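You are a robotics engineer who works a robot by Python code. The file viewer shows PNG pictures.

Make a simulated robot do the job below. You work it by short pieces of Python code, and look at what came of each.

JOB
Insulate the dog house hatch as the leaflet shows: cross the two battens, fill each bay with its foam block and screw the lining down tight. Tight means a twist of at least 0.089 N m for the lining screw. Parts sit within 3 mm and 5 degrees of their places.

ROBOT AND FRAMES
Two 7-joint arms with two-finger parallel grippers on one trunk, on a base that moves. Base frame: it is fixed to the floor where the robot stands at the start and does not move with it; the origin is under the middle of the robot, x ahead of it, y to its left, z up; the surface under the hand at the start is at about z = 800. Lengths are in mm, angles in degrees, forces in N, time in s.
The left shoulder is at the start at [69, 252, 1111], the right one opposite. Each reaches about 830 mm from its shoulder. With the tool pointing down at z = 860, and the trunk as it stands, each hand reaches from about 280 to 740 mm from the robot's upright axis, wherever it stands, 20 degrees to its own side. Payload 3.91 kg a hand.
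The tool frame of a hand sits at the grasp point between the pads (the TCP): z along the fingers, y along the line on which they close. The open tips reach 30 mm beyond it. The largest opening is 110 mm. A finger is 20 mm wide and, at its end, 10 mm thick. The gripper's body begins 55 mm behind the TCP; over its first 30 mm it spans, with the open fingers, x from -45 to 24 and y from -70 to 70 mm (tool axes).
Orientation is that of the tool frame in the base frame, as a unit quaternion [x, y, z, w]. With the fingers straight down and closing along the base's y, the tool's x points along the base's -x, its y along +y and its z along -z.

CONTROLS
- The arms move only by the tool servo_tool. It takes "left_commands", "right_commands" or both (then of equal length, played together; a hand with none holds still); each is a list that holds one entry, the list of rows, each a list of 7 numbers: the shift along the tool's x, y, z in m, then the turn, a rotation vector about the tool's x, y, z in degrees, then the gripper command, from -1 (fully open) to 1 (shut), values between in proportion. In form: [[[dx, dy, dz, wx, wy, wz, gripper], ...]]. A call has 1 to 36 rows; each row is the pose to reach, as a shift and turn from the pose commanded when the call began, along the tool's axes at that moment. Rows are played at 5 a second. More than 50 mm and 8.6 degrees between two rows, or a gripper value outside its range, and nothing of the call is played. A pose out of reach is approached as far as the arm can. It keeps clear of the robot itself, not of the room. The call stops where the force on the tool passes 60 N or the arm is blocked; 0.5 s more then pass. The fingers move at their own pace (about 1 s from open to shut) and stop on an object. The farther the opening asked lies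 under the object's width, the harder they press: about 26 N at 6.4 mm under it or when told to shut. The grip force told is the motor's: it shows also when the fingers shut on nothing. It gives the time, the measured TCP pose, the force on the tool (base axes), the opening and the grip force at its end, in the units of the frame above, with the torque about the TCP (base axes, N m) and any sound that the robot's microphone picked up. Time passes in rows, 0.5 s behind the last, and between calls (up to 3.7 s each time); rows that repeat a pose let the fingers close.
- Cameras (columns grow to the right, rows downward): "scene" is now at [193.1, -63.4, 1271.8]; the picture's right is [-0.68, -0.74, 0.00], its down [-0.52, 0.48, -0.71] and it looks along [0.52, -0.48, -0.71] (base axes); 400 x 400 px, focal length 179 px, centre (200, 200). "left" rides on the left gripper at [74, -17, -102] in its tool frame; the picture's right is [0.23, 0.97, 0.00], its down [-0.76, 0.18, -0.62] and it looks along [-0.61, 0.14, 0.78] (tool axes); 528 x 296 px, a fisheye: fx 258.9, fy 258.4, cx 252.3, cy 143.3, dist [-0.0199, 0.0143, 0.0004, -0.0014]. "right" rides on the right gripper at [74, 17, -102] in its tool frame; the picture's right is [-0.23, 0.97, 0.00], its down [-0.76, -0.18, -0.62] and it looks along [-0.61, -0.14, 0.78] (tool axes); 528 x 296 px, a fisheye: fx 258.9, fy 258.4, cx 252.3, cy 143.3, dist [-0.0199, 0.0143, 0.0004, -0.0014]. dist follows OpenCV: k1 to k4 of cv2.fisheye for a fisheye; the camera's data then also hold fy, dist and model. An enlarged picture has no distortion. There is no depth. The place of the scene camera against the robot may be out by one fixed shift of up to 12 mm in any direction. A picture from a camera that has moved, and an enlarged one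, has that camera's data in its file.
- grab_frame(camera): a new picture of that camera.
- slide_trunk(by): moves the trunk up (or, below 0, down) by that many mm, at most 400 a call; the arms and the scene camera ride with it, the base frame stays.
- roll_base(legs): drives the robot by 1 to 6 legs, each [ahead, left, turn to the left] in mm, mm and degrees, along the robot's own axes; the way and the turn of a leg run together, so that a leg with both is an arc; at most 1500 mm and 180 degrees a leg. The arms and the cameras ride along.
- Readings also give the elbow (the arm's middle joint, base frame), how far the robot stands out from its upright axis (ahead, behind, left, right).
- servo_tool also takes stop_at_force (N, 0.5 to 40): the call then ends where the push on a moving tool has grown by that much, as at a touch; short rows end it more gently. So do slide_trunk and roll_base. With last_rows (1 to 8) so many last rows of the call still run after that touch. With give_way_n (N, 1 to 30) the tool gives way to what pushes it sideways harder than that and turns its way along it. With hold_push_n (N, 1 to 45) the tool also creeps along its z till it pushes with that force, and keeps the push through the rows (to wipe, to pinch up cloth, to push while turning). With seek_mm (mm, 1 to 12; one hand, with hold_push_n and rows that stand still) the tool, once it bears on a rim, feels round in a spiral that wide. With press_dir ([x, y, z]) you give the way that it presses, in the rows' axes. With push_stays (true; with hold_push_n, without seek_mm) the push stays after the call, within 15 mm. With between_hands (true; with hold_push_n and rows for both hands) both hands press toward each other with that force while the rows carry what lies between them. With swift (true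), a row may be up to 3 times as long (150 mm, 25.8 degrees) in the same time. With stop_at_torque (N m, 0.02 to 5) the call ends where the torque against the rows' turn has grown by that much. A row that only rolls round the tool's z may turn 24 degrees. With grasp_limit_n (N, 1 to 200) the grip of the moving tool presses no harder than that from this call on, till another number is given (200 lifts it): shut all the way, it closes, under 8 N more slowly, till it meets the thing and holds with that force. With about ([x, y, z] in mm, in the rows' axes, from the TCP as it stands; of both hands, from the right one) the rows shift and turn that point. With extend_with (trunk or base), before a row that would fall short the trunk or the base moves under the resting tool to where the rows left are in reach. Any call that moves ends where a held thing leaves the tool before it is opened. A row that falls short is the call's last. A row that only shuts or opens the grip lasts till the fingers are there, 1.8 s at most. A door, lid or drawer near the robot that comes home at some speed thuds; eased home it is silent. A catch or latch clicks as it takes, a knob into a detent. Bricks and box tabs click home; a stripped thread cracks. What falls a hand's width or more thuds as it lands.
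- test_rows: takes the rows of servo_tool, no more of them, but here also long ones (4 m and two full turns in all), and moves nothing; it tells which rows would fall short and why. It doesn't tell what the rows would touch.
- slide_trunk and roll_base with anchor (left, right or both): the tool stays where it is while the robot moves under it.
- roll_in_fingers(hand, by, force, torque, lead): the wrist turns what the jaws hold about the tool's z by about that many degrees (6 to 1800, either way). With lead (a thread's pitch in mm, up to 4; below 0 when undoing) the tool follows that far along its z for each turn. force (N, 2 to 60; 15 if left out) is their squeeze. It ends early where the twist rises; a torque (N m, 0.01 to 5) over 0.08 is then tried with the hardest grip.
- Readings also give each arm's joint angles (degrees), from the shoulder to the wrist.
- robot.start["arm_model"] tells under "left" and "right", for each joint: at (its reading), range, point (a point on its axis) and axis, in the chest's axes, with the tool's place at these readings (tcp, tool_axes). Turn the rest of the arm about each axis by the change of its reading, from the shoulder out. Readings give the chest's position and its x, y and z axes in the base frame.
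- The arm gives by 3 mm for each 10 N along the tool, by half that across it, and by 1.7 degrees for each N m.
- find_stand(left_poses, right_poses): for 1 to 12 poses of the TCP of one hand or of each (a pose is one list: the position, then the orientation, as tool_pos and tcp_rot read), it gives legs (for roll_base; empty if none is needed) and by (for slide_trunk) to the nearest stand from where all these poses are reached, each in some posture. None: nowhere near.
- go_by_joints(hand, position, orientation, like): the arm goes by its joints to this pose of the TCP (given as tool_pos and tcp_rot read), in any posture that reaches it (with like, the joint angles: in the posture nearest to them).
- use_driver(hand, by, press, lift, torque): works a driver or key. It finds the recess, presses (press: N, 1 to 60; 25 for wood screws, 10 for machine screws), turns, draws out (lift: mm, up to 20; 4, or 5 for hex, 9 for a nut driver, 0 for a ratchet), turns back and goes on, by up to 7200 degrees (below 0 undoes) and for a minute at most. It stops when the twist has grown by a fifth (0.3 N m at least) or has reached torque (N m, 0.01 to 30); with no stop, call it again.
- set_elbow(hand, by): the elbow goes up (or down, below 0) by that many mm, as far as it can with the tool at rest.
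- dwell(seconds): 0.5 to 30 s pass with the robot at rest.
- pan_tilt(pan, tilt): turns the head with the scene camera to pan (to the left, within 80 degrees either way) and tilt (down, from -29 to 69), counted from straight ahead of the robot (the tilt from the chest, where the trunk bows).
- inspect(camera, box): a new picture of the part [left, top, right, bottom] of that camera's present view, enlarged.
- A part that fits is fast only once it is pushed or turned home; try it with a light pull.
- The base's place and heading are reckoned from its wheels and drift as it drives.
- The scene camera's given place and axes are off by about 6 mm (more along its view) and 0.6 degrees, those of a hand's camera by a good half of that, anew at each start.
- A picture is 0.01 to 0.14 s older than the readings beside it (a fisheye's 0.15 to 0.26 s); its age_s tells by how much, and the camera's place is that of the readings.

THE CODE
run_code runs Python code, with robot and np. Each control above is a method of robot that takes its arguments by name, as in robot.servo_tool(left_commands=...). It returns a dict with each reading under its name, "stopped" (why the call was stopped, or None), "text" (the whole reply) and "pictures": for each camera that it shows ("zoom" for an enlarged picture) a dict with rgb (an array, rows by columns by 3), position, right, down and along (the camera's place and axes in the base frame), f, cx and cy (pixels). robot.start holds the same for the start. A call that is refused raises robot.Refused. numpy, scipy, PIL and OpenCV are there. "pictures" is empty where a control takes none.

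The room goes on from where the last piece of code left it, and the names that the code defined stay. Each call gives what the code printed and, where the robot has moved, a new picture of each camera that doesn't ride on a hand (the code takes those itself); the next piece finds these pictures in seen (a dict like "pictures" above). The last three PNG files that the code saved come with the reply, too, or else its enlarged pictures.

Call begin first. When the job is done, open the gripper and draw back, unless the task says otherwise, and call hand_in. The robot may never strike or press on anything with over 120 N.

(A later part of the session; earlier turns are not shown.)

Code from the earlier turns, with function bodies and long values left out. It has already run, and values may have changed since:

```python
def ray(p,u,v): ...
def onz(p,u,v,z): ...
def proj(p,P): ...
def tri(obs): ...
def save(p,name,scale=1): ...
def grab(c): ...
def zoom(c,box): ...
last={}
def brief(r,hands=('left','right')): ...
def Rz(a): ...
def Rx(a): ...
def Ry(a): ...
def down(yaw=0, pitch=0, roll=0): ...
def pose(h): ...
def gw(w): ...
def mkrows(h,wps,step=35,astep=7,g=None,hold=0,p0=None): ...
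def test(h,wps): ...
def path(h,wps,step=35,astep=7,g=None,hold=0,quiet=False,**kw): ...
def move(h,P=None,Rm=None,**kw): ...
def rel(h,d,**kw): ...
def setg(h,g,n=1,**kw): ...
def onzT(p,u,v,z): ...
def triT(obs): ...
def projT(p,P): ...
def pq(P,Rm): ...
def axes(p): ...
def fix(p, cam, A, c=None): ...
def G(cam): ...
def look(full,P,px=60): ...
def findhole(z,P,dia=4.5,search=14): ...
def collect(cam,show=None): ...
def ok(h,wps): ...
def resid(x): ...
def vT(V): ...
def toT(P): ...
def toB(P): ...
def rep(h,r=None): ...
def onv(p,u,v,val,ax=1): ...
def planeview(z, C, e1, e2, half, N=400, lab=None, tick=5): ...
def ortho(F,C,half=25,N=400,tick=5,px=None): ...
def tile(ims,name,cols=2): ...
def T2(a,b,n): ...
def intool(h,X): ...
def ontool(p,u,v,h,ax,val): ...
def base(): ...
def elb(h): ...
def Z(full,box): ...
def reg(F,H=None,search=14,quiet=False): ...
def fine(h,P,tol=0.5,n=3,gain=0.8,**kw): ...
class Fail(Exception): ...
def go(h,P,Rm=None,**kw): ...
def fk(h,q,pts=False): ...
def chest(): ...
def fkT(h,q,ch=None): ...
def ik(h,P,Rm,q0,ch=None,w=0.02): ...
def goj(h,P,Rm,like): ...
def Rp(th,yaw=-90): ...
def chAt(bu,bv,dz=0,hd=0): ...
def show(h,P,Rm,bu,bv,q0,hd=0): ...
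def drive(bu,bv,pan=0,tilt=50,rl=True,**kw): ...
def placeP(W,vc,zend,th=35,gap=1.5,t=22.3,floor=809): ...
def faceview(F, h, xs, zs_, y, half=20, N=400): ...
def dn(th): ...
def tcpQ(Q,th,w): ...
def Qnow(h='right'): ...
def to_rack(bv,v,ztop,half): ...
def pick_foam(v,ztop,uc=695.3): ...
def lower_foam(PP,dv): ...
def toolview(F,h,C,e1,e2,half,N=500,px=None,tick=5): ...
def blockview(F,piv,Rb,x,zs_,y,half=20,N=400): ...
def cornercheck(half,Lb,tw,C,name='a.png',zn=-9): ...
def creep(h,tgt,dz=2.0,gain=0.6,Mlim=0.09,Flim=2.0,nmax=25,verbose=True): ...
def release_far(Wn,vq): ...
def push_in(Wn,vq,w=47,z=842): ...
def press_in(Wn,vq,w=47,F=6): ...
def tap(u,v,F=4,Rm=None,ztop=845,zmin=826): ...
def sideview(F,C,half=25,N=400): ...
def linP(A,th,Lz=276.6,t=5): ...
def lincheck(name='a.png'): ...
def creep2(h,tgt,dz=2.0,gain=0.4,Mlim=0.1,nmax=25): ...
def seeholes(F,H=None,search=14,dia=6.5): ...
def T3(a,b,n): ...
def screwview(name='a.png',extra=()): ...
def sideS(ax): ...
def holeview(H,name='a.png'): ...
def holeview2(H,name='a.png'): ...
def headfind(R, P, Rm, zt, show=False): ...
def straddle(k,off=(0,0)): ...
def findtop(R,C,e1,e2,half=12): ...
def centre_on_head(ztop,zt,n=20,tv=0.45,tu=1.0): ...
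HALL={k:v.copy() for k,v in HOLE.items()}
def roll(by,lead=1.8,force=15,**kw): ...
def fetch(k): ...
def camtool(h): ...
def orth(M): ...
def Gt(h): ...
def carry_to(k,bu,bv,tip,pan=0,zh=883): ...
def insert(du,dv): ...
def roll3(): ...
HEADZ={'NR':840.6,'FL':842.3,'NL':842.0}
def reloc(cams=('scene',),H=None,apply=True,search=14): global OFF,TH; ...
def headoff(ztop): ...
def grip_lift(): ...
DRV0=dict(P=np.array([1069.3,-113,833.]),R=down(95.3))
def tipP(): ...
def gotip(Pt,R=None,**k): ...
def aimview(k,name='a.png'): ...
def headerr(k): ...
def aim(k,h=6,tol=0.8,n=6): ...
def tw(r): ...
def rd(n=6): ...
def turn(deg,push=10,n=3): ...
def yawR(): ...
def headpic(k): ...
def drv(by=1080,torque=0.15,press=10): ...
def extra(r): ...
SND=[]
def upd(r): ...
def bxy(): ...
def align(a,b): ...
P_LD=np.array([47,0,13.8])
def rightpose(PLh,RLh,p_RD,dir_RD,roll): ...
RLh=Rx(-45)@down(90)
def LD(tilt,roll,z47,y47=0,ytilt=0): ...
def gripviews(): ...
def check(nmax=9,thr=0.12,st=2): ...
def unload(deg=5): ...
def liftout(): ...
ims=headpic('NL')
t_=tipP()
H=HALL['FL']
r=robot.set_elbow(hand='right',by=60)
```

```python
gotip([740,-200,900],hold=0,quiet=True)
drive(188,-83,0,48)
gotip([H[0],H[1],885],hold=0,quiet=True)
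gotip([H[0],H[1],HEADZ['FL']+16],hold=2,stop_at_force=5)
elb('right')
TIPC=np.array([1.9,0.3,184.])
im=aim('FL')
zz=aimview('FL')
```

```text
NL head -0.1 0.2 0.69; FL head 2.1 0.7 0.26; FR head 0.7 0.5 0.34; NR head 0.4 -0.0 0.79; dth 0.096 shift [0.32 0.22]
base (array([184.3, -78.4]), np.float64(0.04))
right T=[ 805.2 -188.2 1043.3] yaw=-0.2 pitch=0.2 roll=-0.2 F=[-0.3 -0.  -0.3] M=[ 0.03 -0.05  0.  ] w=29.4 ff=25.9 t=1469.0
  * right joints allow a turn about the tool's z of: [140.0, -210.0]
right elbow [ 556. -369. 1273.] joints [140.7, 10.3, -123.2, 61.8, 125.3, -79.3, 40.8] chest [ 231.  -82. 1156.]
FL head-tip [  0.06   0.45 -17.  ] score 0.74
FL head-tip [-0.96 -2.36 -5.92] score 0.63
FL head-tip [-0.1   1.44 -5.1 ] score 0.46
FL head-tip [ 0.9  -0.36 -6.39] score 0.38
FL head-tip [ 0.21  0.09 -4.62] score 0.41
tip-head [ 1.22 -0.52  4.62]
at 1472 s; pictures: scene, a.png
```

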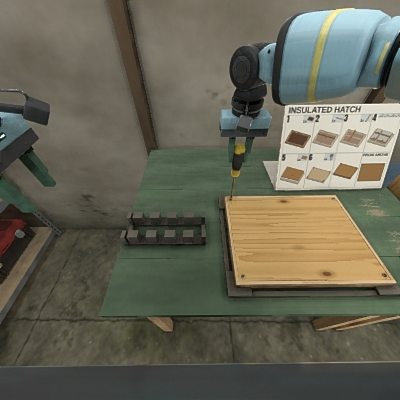

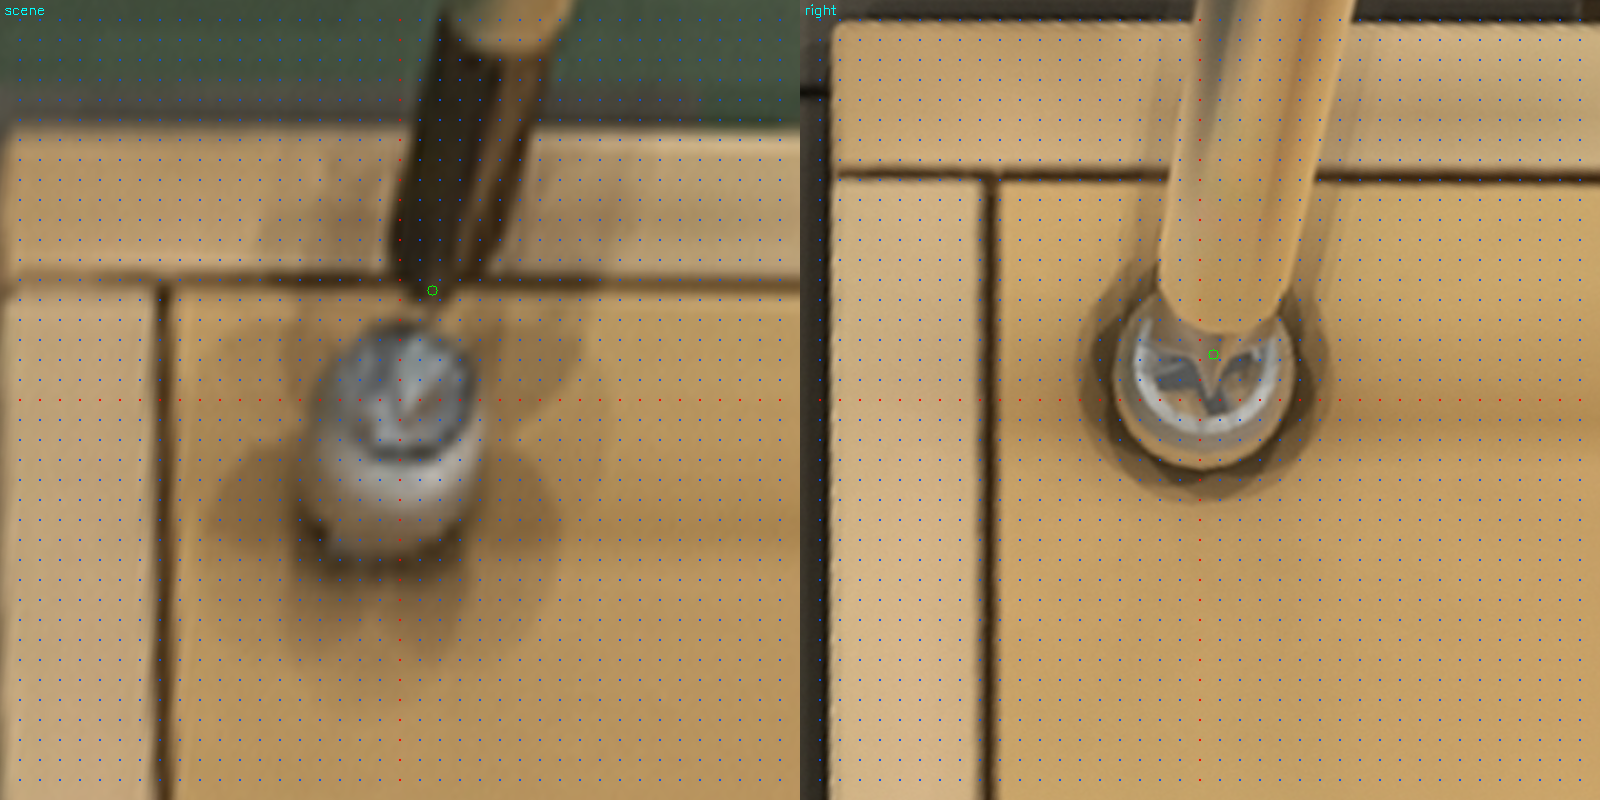

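```python
r=drv(by=1080,torque=0.18)
zz=aimview('FL')
```

```text
['t: 1519.5', 'turned: 424.0', 'stopped: the twist has grown']
right T=[ 803.1 -189.  1020. ] yaw=131.4 pitch=1.3 roll=0.5 F=[ 0.2 -0.2 -0.2] M=[0.01 0.07 0.01] w=29.4 ff=26.3 t=1519.5
right elbow [ 577. -389. 1163.] joints [117.2, 15.0, -81.2, 61.6, 88.3, -99.3, -84.7] chest [ 230.  -82. 1158.]
tip [ 800.5 -188.9  836. ]
tip-head [-0.51 -0.13 -6.3 ]
at 1520 s; pictures: scene, a.png
```

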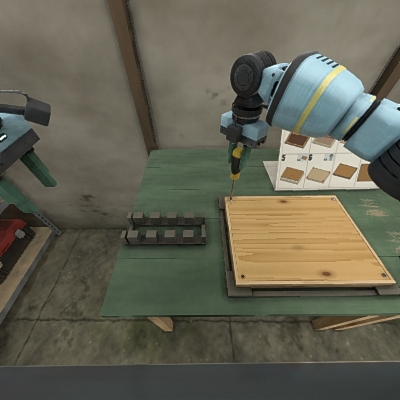

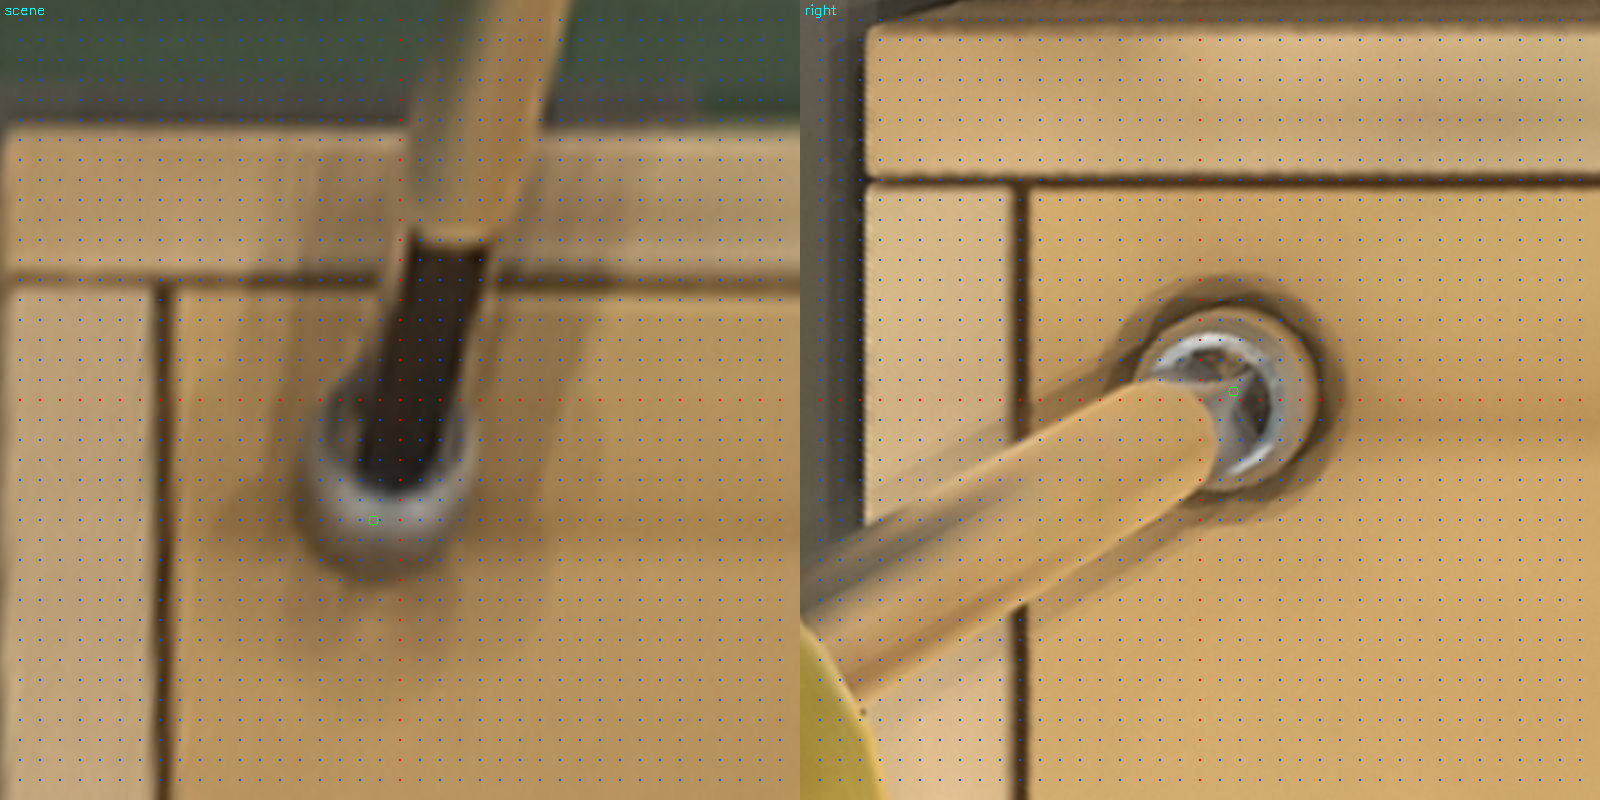

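```python
HEADZ['FL']=840.6
check(nmax=12,thr=0.14); unload(); liftout()
ims=headpic('FL'); tile(ims,'b.png',2)
```

```text
pressed 0.011 [-0.3 -1.2  9.4] [ 801.9 -190.1  835.4]
0 yaw 129.9 twist 0.019 [-0.8  0.1  9.9] [ 802.1 -190.3  835.4]
1 yaw 127.8 twist 0.06 [-0.6 -0.1  9.9] [ 801.2 -188.4  836. ]
2 yaw 125.7 twist 0.08 [-0.5 -0.1  8.6] [ 801.6 -189.9  835.5]
3 yaw 124.4 twist 0.129 [-1.2 -0.6  9.4] [ 799.6 -188.3  835.7]
4 yaw 122.2 twist 0.269 [-0.3 -0.9  9.1] [ 799.7 -188.5  835.7]
unloaded: twist -0.04 [ 0.3 -0.2  4.3]
lift [ 801.8 -188.2  837.3] [-1.2  1.  -0.5] -0.04
lift [ 800.9 -189.8  838.8] [ 0.3 -0.3 -1.5] 0.03
lift [ 801.7 -187.3  843.7] [ 0.8 -0.2 -0.3] 0.01
lift [ 800.1 -187.8  859.7] [-0.6 -0.1 -0.4] 0.02
at 1530 s; pictures: scene, b.png
```

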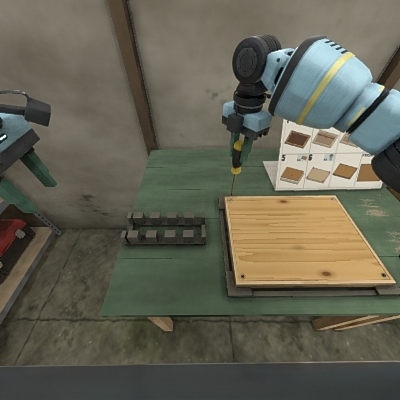

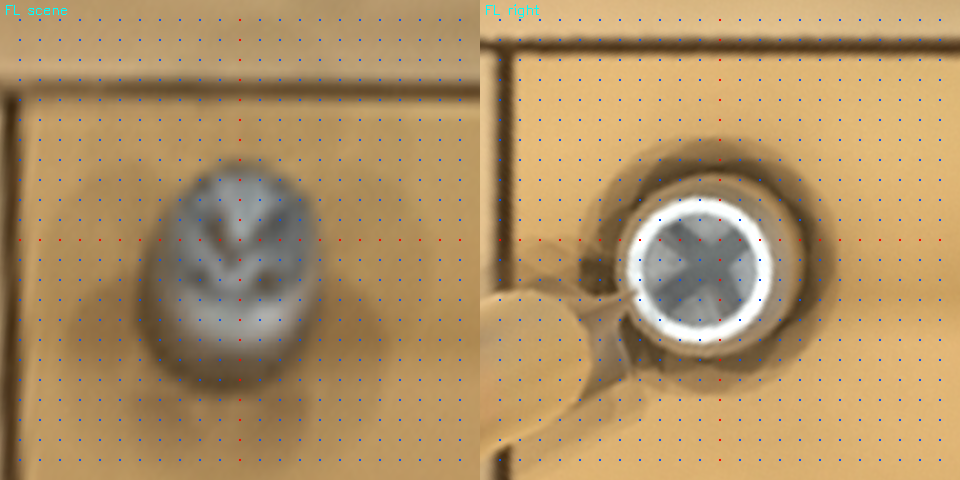

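```python
t_=tipP(); gotip([t_[0],t_[1],890],pose('right')[1],hold=0,quiet=True)
gotip([660,-240,920],hold=0,quiet=True)
r=robot.set_elbow(hand='right',by=100); upd(r); elb('right')
drive(120,-357,0,42)
rep('right'); elb('right')
H=HALL['NR']
gotip([H[0],H[1],885],hold=0,quiet=True)
gotip([H[0],H[1],HEADZ['NR']+16],hold=2,stop_at_force=5)
elb('right')
im=aim('NR')
zz=aimview('NR')
```

```text
right elbow [ 483. -483. 1337.] joints [157.4, 31.0, -119.9, 101.8, 123.6, -79.6, 58.2] chest [ 229.  -81. 1157.]
NL head 0.6 -3.0 0.74; FL head 0.3 -3.7 0.36; FR head -1.0 -3.1 0.43; NR head -0.5 -2.4 0.78; dth -0.175 shift [-0.16 -3.05]
base (array([ 128.4, -356.5]), np.float64(0.12))
right T=[ 601.4 -512.4 1105.4] yaw=0.0 pitch=-0.2 roll=-0.4 F=[ 0.1 -0.4 -1.6] M=[-0.01 -0.02  0.  ] w=29.3 ff=26.4 t=1539.7
right elbow [ 420. -757. 1335.] joints [157.2, 31.0, -119.7, 101.7, 123.5, -79.6, 58.2] chest [ 167. -356. 1158.]
right T=[ 541.6 -549.1 1039.4] yaw=0.0 pitch=0.1 roll=-0.3 F=[-0.6 -0.1 -1.4] M=[-0.01 -0.01 -0.01] w=29.3 ff=26.0 t=1542.5
  * right joints allow a turn about the tool's z of: [110.0, -240.0]
right elbow [ 409. -820. 1277.] joints [148.5, 44.5, -113.4, 120.6, 110.1, -79.7, 69.7] chest [ 168. -357. 1154.]
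NR head-tip [  1.17  -0.65 -14.8 ] score 0.64
NR head-tip [ 0.06  1.13 -8.2 ] score 0.61
NR head-tip [ 0.31  1.12 -3.5 ] score 0.5
NR head-tip [ 0.62  0.3  -6.4 ] score 0.45
tip-head [0.05 0.13 6.4 ]
at 1545 s; pictures: scene, a.png
```

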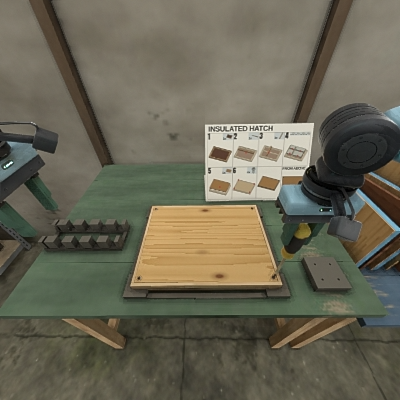

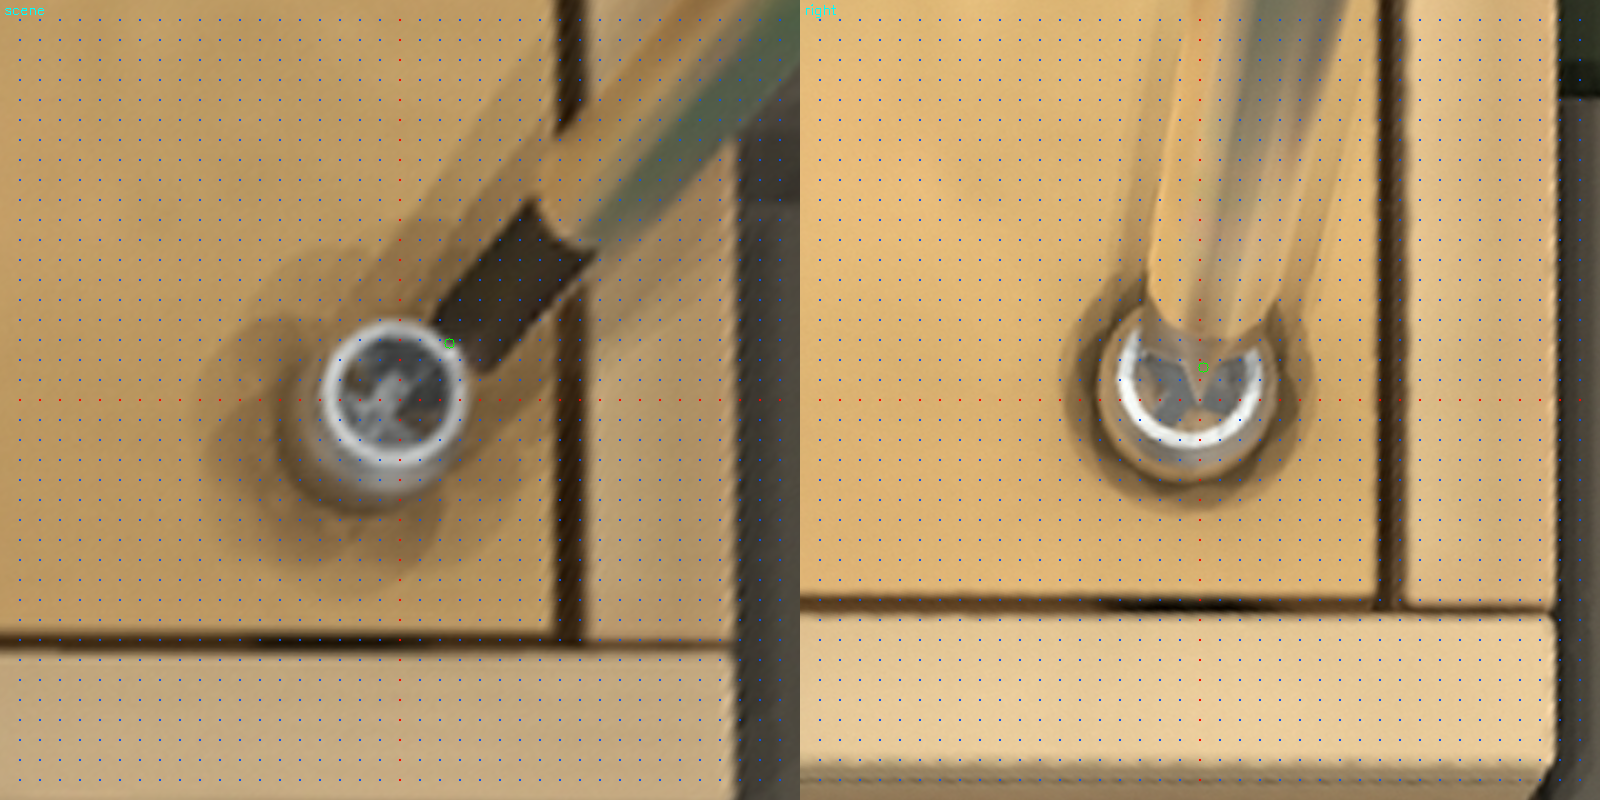

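```python
r=drv(by=90,torque=0.18)
if tipP()[2]<838:
    check(nmax=10,thr=0.14); unload(); liftout()
ims=headpic('NR'); tile(ims,'b.png',2); print(SND)
```

```text
['t: 1570.0', 'turned: 0.0', 'stopped: the twist has grown']
right T=[ 538.6 -548.3 1019.3] yaw=135.8 pitch=0.2 roll=0.1 F=[-0.   0.5  1. ] M=[ 0.   -0.06 -0.01] w=29.4 ff=25.4 t=1570.0
right elbow [ 423. -832. 1215.] joints [133.0, 47.7, -98.2, 122.2, 102.3, -87.8, -62.2] chest [ 168. -358. 1155.]
tip [ 539.5 -550.   835.3]
pressed -0.001 [0.  0.4 9.2] [ 540.  -550.1  835.3]
0 yaw 134.1 twist 0.041 [-0.3 -0.6  9.1] [ 537.7 -549.3  835. ]
1 yaw 132.1 twist 0.071 [-0.7  0.8  9.3] [ 538.8 -549.5  834.8]
2 yaw 130.6 twist 0.132 [-0.9  0.9 10. ] [ 538.6 -550.1  836.2]
3 yaw 128.7 twist 0.361 [ 0.6 -0.3  9.1] [ 539.3 -547.6  836.6]
unloaded: twist -0.04 [-0.6  0.1  5.2]
lift [ 540.2 -549.   835.4] [ 0.1  0.4 -2.2] 0.0
lift [ 539.3 -548.9  840.5] [ 0.3  0.1 -0.5] 0.02
lift [ 539.9 -551.   844.2] [-0.2  1.  -0.2] -0.02
lift [ 538.7 -549.8  859.4] [-0.8 -0.5 -0.7] 0.02
[]
at 1579 s; pictures: scene, b.png
```

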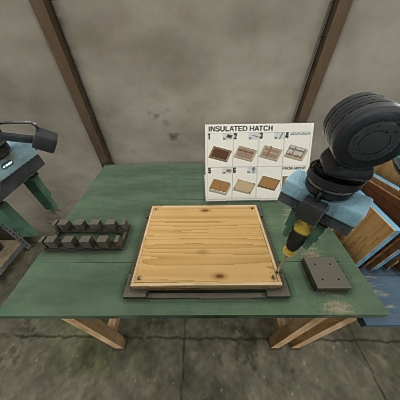

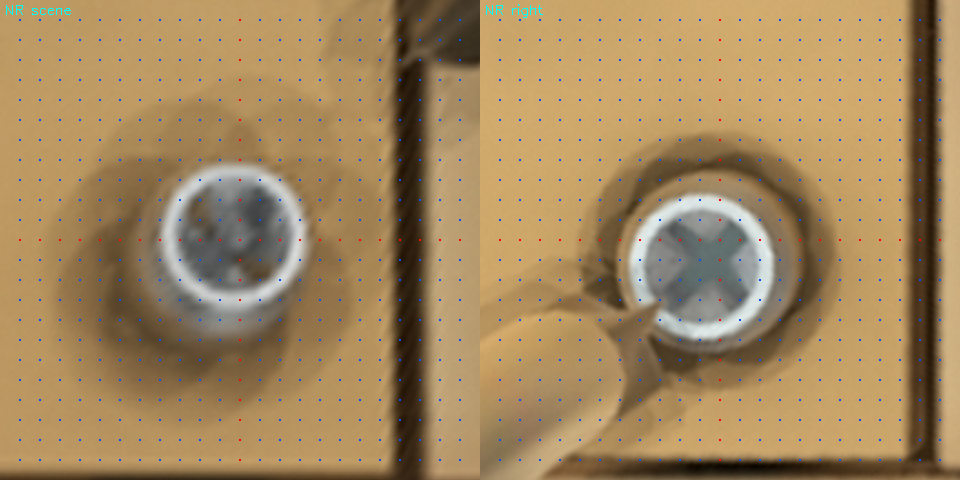

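```python
t_=tipP(); gotip([t_[0],t_[1],890],pose('right')[1],hold=0,quiet=True)
gotip([590,-460,910],hold=0,quiet=True)
PLh=np.array([612,-290,1010.])
Pr,Rr=rightpose(PLh,RLh,[0.7,0,0],[0.01,0,1],0)
go('right',Pr,Rr,hold=2)
go('left',PLh-110*RLh[:,2]+[0,30,0],RLh,g=gw(56),hold=0,quiet=True)
go('left',PLh-70*RLh[:,2],RLh,hold=2)
F=G('scene')
Cc=PLh+RLh@np.array([-25,0,15.]); z=look(F,Cc,100)
im1=planeview(z,Cc,RLh[:,0],-RLh[:,2],130,720,'scene xL,-zL',10)
z=look(Gt('left'),Cc,200)
im2=planeview(z,Cc,RLh[:,1],RLh[:,0],130,720,'left yL,xL',10)
tile([im1,im2],'a.png',2)
```

```text
right T=[ 609.1 -330.7 1034.1] yaw=8.5 pitch=8.3 roll=39.6 F=[ 0.3  0.4 -0.4] M=[-0.01  0.02 -0.01] w=29.4 ff=25.9 t=1585.7
  * right joints allow a turn about the tool's z of: [150.0, -230.0]
left T=[ 610.2 -238.2 1062.2] yaw=89.6 pitch=-45.4 roll=-0.2 F=[-0.4 -0.5  0. ] M=[-0.02 -0.01  0.03] w=56.3 ff=0.0 t=1589.2
  * left joints allow a turn about the tool's z of: [140.0, -250.0]
at 1589 s; pictures: scene, a.png
```

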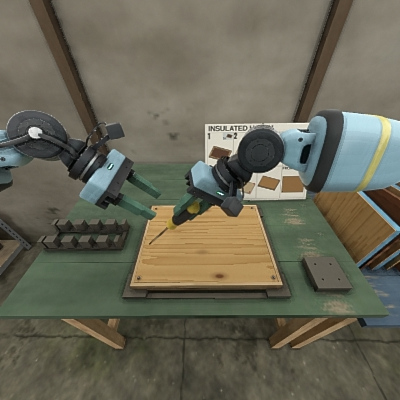

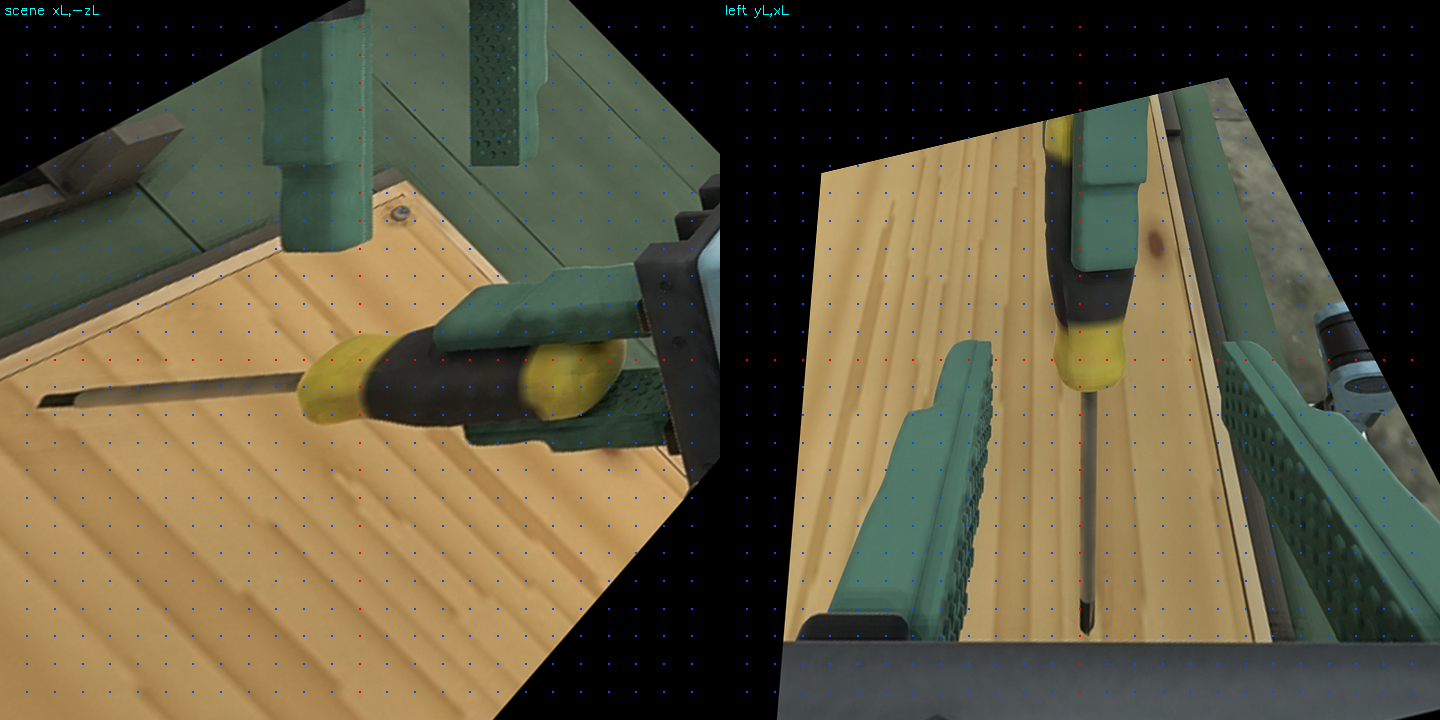

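```python
PRm,RRm=pose('right')
PLg=PRm+RRm@np.array([0.7,0,0])-RLh@(P_LD+np.array([0,0,1.5]))
go('left',PLg,RLh,hold=2,stop_at_force=6)
fine('left',PLg)
setg('left',gw(36),n=2,grasp_limit_n=200)
setg('left',1,n=3,grasp_limit_n=200)
rep('right')
assert 27<last['left_width']<34 and last['left_finger_force']>20
setg('right',gw(52),n=3)
PRm,RRm=pose('right')
go('right',PRm-80*RRm[:,2],RRm,hold=1,stop_at_force=8)
PLm,RLm=pose('left')
Cc=PLm+RLm@np.array([-25,0,15.]); F=G('scene'); z=look(F,Cc,90)
im1=planeview(z,Cc,RLm[:,0],-RLm[:,2],130,800,'scene xL,-zL',10)
tile([im1],'a.png',1); save(Gt('left'),'l.png',2)
print(DRV0)
```

```text
left T=[ 610.3 -288.6 1006.9] yaw=90.2 pitch=-44.9 roll=-0.1 F=[ 0.5 -0.8  0.5] M=[-0.01 -0.01  0.01] w=56.3 ff=0.1 t=1592.6
  * left joints allow a turn about the tool's z of: [140.0, -260.0]
left T=[ 609.5 -287.4 1010.1] yaw=90.1 pitch=-44.9 roll=-0.3 F=[-0.   0.1  0.7] M=[-0.03 -0.    0.  ] w=56.3 ff=0.1 t=1594.1
left T=[ 608.2 -288.6 1010.9] yaw=90.1 pitch=-44.9 roll=-0.3 F=[-0.1 -0.9  0.8] M=[ 0.01 -0.01  0.01] w=36.5 ff=0.1 t=1594.9
  * left joints allow a turn about the tool's z of: [140.0, -260.0]
left T=[ 608.5 -288.6 1010.9] yaw=90.1 pitch=-44.9 roll=-0.3 F=[ 0.9 -0.5  0.2] M=[-0.02 -0.01  0.01] w=31.1 ff=26.1 t=1595.9
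  * left joints allow a turn about the tool's z of: [140.0, -260.0]
right T=[ 609.6 -331.6 1033. ] yaw=8.7 pitch=8.4 roll=40.0 F=[ 0.4 -0.2 -0.8] M=[ 0.    0.02 -0.01] w=29.4 ff=25.7 t=1595.9
right T=[ 609.6 -331.6 1033. ] yaw=8.6 pitch=8.4 roll=40.2 F=[-0.5  0.1  0.2] M=[0.03 0.02 0.01] w=52.4 ff=0.0 t=1597.1
  * right joints allow a turn about the tool's z of: [150.0, -230.0]
right T=[ 609.7 -383.  1094.1] yaw=8.5 pitch=8.2 roll=40.3 F=[-0.8  1.  -0.8] M=[ 0.02 -0.01  0.02] w=52.4 ff=0.1 t=1600.7
  * right joints allow a turn about the tool's z of: [150.0, -230.0]
{'P': array([1067.14, -114.44,  830.3 ]), 'R': array([[ 0.09, -1.  ,  0.  ],
       [-1.  , -0.09,  0.01],
       [-0.01, -0.  , -1.  ]])}
at 1601 s; pictures: scene, a.png, l.png
```

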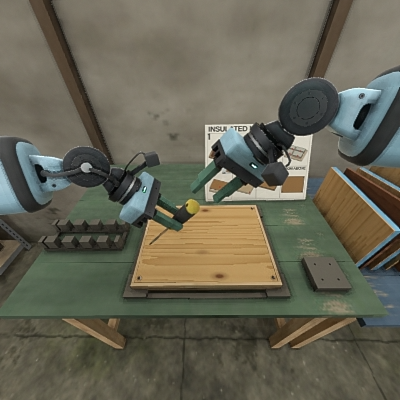

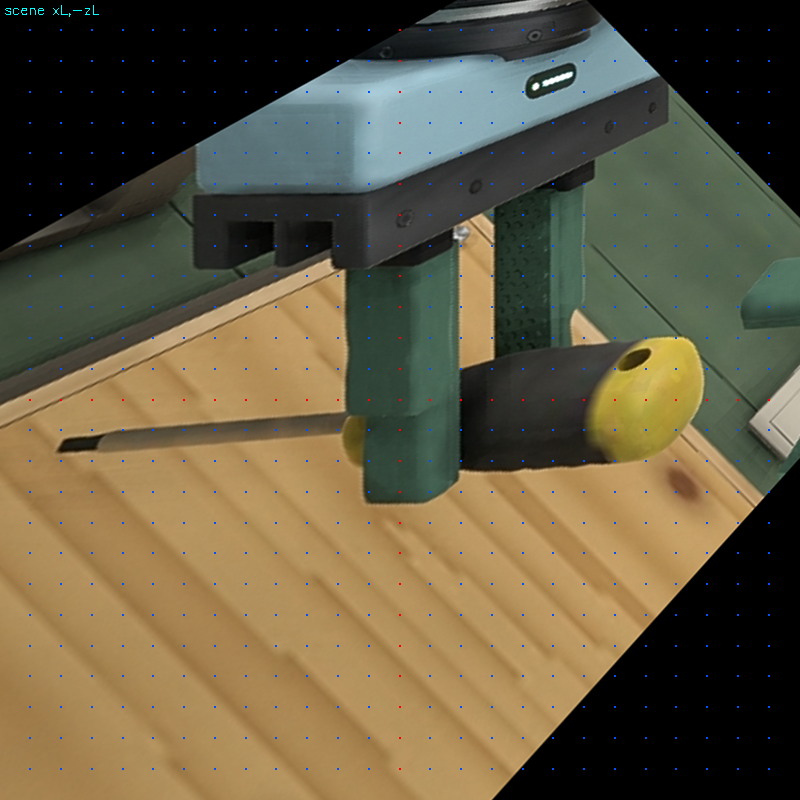

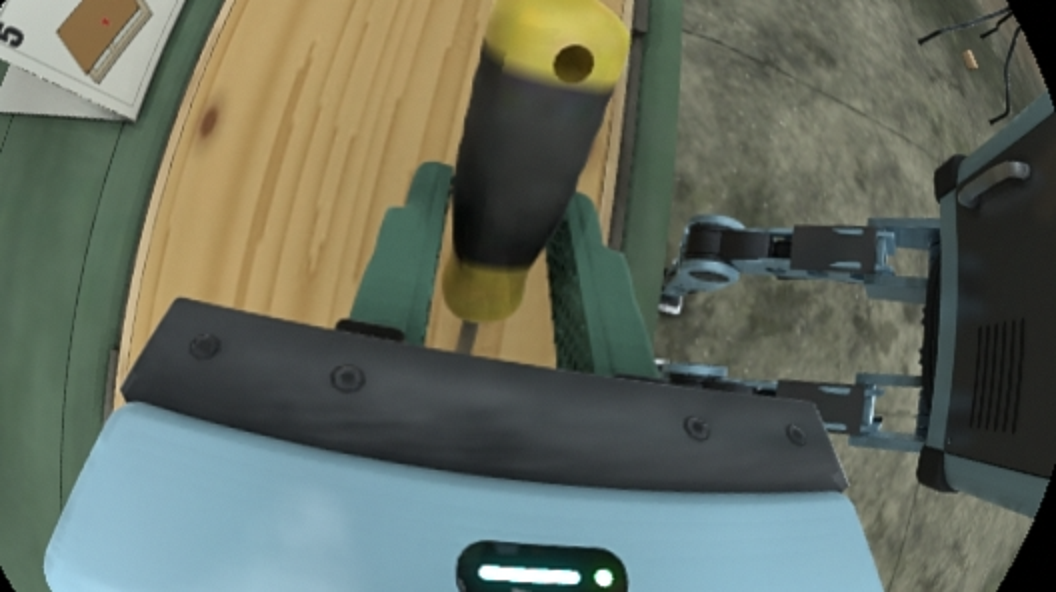

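```python
bb=base()[0]
go('right',[bb[0]+335,bb[1]-253,1085],down(0),hold=0)
r=robot.set_elbow(hand='right',by=80); upd(r); elb('right')
go('left',[bb[0]+475,bb[1]+217,1030],down(90),hold=0)
drive(300,-340,0,50)
rep('right'); elb('right'); rep('left'); elb('left')
print(last['stands out'])
F=G('scene'); save(F,'s.png',2)
```

```text
right T=[ 468.2 -613.  1085. ] yaw=0.2 pitch=0.2 roll=-0.1 F=[-0.4  0.1  0. ] M=[ 0.02 -0.05  0.  ] w=52.4 ff=0.1 t=1602.8
  * right joints allow a turn about the tool's z of: [100.0, -240.0]
right elbow [ 321. -879. 1290.] joints [168.2, 58.9, -121.8, 133.5, 118.2, -84.6, 65.7] chest [ 168. -357. 1156.]
left T=[ 604.9 -138.5 1030.5] yaw=89.9 pitch=-0.1 roll=-0.2 F=[-0.2 -0.2 -1.3] M=[-0.04 -0.01 -0.01] w=31.1 ff=26.2 t=1606.1
  * left joints allow a turn about the tool's z of: [140.0, -210.0]
NL head 2.5 0.4 0.88; FL head 2.3 -0.2 0.34; FR head 2.0 0.3 0.4; NR head 1.9 0.7 0.84; dth -0.082 shift [2.16 0.3 ]
base (array([ 300. , -342.7]), np.float64(-0.3))
right T=[ 638.3 -598.8 1085.4] yaw=-0.0 pitch=0.0 roll=-0.1 F=[-0.  -0.2  0.1] M=[ 0.02  0.01 -0.01] w=52.4 ff=0.1 t=1609.3
right elbow [ 487. -867. 1287.] joints [168.3, 59.2, -121.6, 133.4, 118.3, -84.9, 65.7] chest [ 341. -342. 1155.]
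left T=[ 777.8 -127.2 1029.6] yaw=89.6 pitch=-0.1 roll=-0.1 F=[ 1.2 -0.3 -1. ] M=[-0.07  0.03  0.01] w=31.1 ff=26.0 t=1609.3
left elbow [ 596.  121. 1259.] joints [143.9, 43.8, -113.4, 107.7, -71.9, 81.1, -31.9] chest [ 341. -342. 1155.]
[536.0, 287.0, 538.0, 597.0]
at 1609 s; pictures: scene, s.png
```

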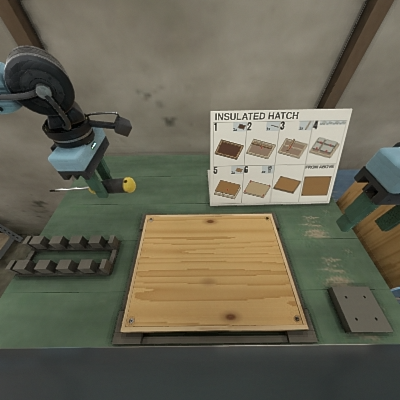

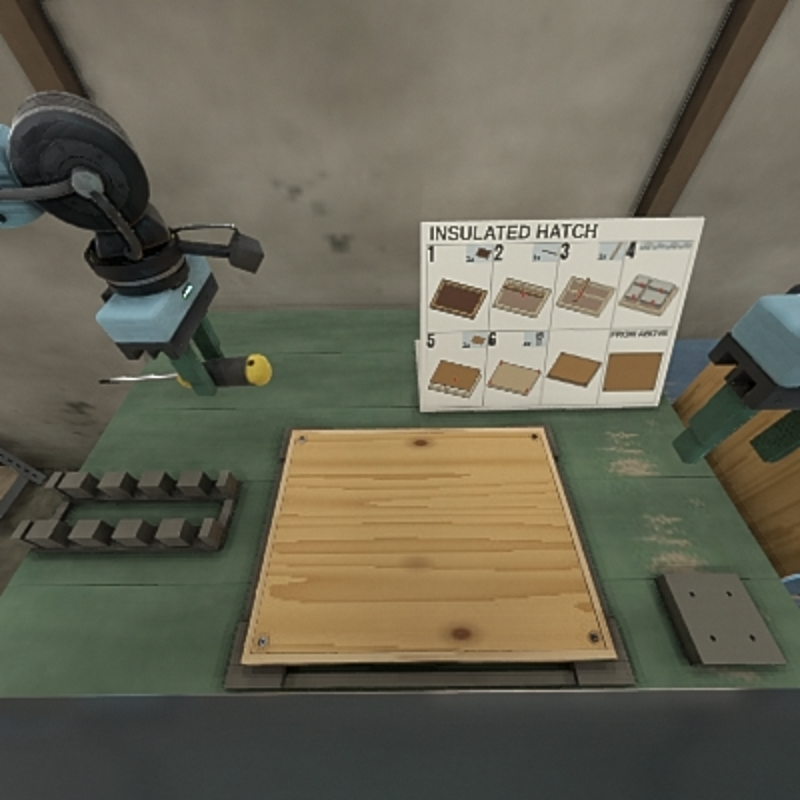

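```python
Pd=np.array([1067,-114.4,832.]); Rd=down(95.3)
print(ok('left',[(Pd+[0,0,90],Rd),(Pd,Rd)]))
drive(375,-340,0,50,rl=False)
print(last.get('stopped')); rep('left'); rep('right')
print(ok('left',[(Pd+[0,0,90],Rd),(Pd,Rd)]))
```

```text
NOT OK left hand would fall short: row 4, 5 (row 4: the arm is stretched; short by 72.0 mm and 2.0 degrees; no clear posture reaches the last pose from here; it does with the base 100.0 mm ahead and 0.0 to the left and the trunk moved by -150.0; with extend_with the robot looks for a place from which the rows are in reach)
False
base (array([ 370.3, -336.7]), np.float64(0.4))
None
left T=[ 853. -121. 1029.] yaw=89.7 pitch=-0.2 roll=-0.0 F=[-0.7 -0.4  0.1] M=[-0.01  0.01  0.02] w=31.1 ff=26.6 t=1611.7
right T=[ 715.4 -593.  1084.5] yaw=0.2 pitch=-0.0 roll=0.0 F=[ 0.3 -0.5 -0.4] M=[-0.04  0.01  0.01] w=52.4 ff=0.0 t=1611.7
True
at 1612 s; pictures: scene
```

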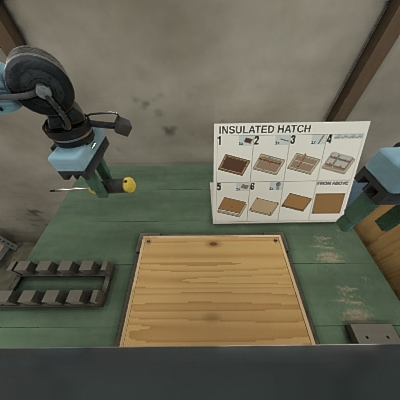

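```python
go('left',[1062,-114.4,920],Rd,hold=0); elb('left')
go('left',[1064,-114.4,850],Rd,hold=1,stop_at_force=5); elb('left')
for zz_ in (838,835,833,831,829,827):
    go('left',[1064,-114.4,zz_],Rd,hold=2,stop_at_force=3)
    if last['left_wrist_force'][2]>1.5 or last.get('stopped'): break
F=G('scene'); z=look(F,np.array([1064,-90,820.]),60); save(z,'z.png',2); save(Gt('left'),'l.png',2)
```

```text
left T=[1060.3 -113.2  922. ] yaw=95.4 pitch=-0.2 roll=-0.0 F=[ 0.   0.2 -0.9] M=[-0.03 -0.01  0.  ] w=31.1 ff=25.9 t=1613.7
  * left joints allow a turn about the tool's z of: [100.0, -240.0]
left elbow [ 765.  -35. 1151.] joints [119.2, 13.4, -111.5, 35.7, -71.1, 80.4, -64.6] chest [ 416. -337. 1153.]
left T=[1066.5 -114.5  849.6] yaw=95.5 pitch=0.2 roll=-0.1 F=[ 0.6 -0.6  0.2] M=[-0.05  0.02  0.  ] w=31.1 ff=26.3 t=1617.1
  * left joints allow a turn about the tool's z of: [100.0, -250.0]
left elbow [ 766.  -74. 1103.] joints [110.0, 6.4, -111.0, 20.5, -71.8, 77.0, -71.5] chest [ 416. -337. 1153.]
left T=[1061.8 -116.5  840.4] yaw=95.5 pitch=0.2 roll=-0.1 F=[-0.5  0.5 -0.6] M=[-0.02  0.    0.05] w=31.1 ff=25.8 t=1619.1
  * left joints allow a turn about the tool's z of: [100.0, -240.0]
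left T=[1064.3 -111.7  833.8] yaw=94.8 pitch=-0.3 roll=0.1 F=[-0.3  0.4 -0.3] M=[ 0.01  0.05 -0.01] w=31.1 ff=26.2 t=1620.3 STOP=stopped in row 3 (left hand): the force on the tool changed by as much as was asked; the commanded pose now lies on the row's line, as far along as the tool got
  * left joints allow a turn about the tool's z of: [100.0, -250.0] | stopped in row 3 (left hand): the force on the tool changed by as much as was asked; the commanded pose now lies on the row's line, as far along as the tool got
at 1620 s; pictures: scene, z.png, l.png
```

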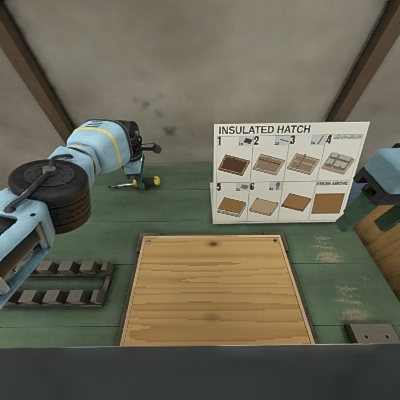

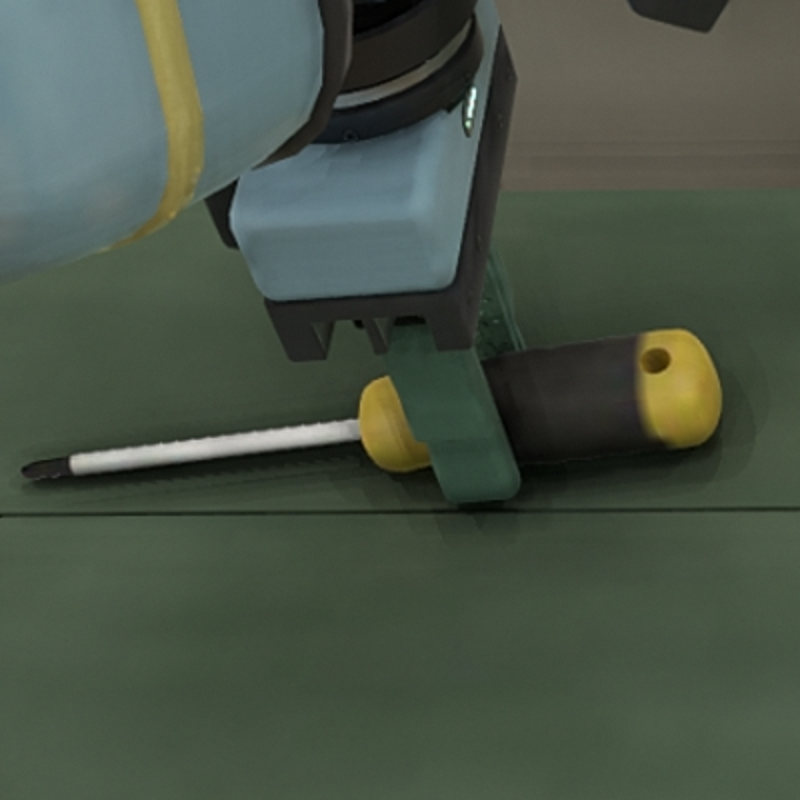

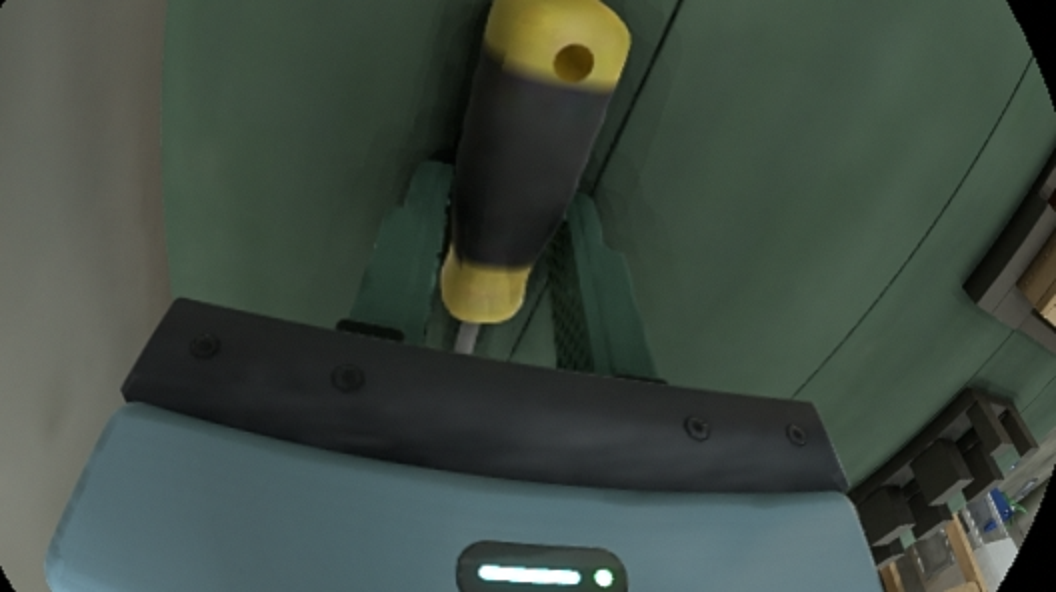

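```python
P_,R_=pose('left')
go('left',P_-[0,0,1.2],R_,hold=2,stop_at_force=3)
setg('left',gw(35),n=3)
setg('left',gw(56),n=3)
P_,R_=pose('left')
go('left',P_+[-2,0,45],R_,hold=1,stop_at_force=6)
go('left',[1030,-114,940],R_,hold=0)
F=G('scene'); z=look(F,np.array([1064,-90,820.]),60); save(z,'z.png',2); save(Gt('left'),'l.png',2)
```

```text
left T=[1063.8 -110.8  833.8] yaw=94.8 pitch=-0.3 roll=0.1 F=[-0.5 -0.   0.9] M=[-0.04  0.02  0.  ] w=31.1 ff=25.7 t=1621.4 STOP=stopped in row 3 (left hand): the force on the tool changed by as much as was asked; the commanded pose now lies on the row's line, as far along as the tool got
  * left joints allow a turn about the tool's z of: [100.0, -250.0] | stopped in row 3 (left hand): the force on the tool changed by as much as was asked; the commanded pose now lies on the row's line, as far along as the tool got
left T=[1063.9 -110.7  833.7] yaw=94.9 pitch=-0.3 roll=0.1 F=[ 0.7  0.2 -0.9] M=[0.01 0.04 0.  ] w=35.2 ff=0.1 t=1622.1
  * left joints allow a turn about the tool's z of: [100.0, -250.0]
left T=[1063.9 -110.7  833.8] yaw=94.9 pitch=-0.3 roll=0.1 F=[ 1.2  0.6 -0.2] M=[-0.01 -0.    0.  ] w=56.0 ff=0.1 t=1623.5
  * left joints allow a turn about the tool's z of: [100.0, -250.0]
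left T=[1060.2 -111.8  878. ] yaw=94.8 pitch=-0.3 roll=0.1 F=[1.1 0.  0.1] M=[-0.01 -0.02  0.  ] w=56.0 ff=0.0 t=1625.8
  * left joints allow a turn about the tool's z of: [100.0, -240.0]
left T=[1030.5 -114.9  938.4] yaw=95.0 pitch=-0.1 roll=-0.2 F=[ 0.7 -0.8 -0.3] M=[ 0.   -0.01  0.03] w=56.0 ff=0.1 t=1626.6
  * left joints allow a turn about the tool's z of: [110.0, -230.0]
at 1627 s; pictures: scene, z.png, l.png
```

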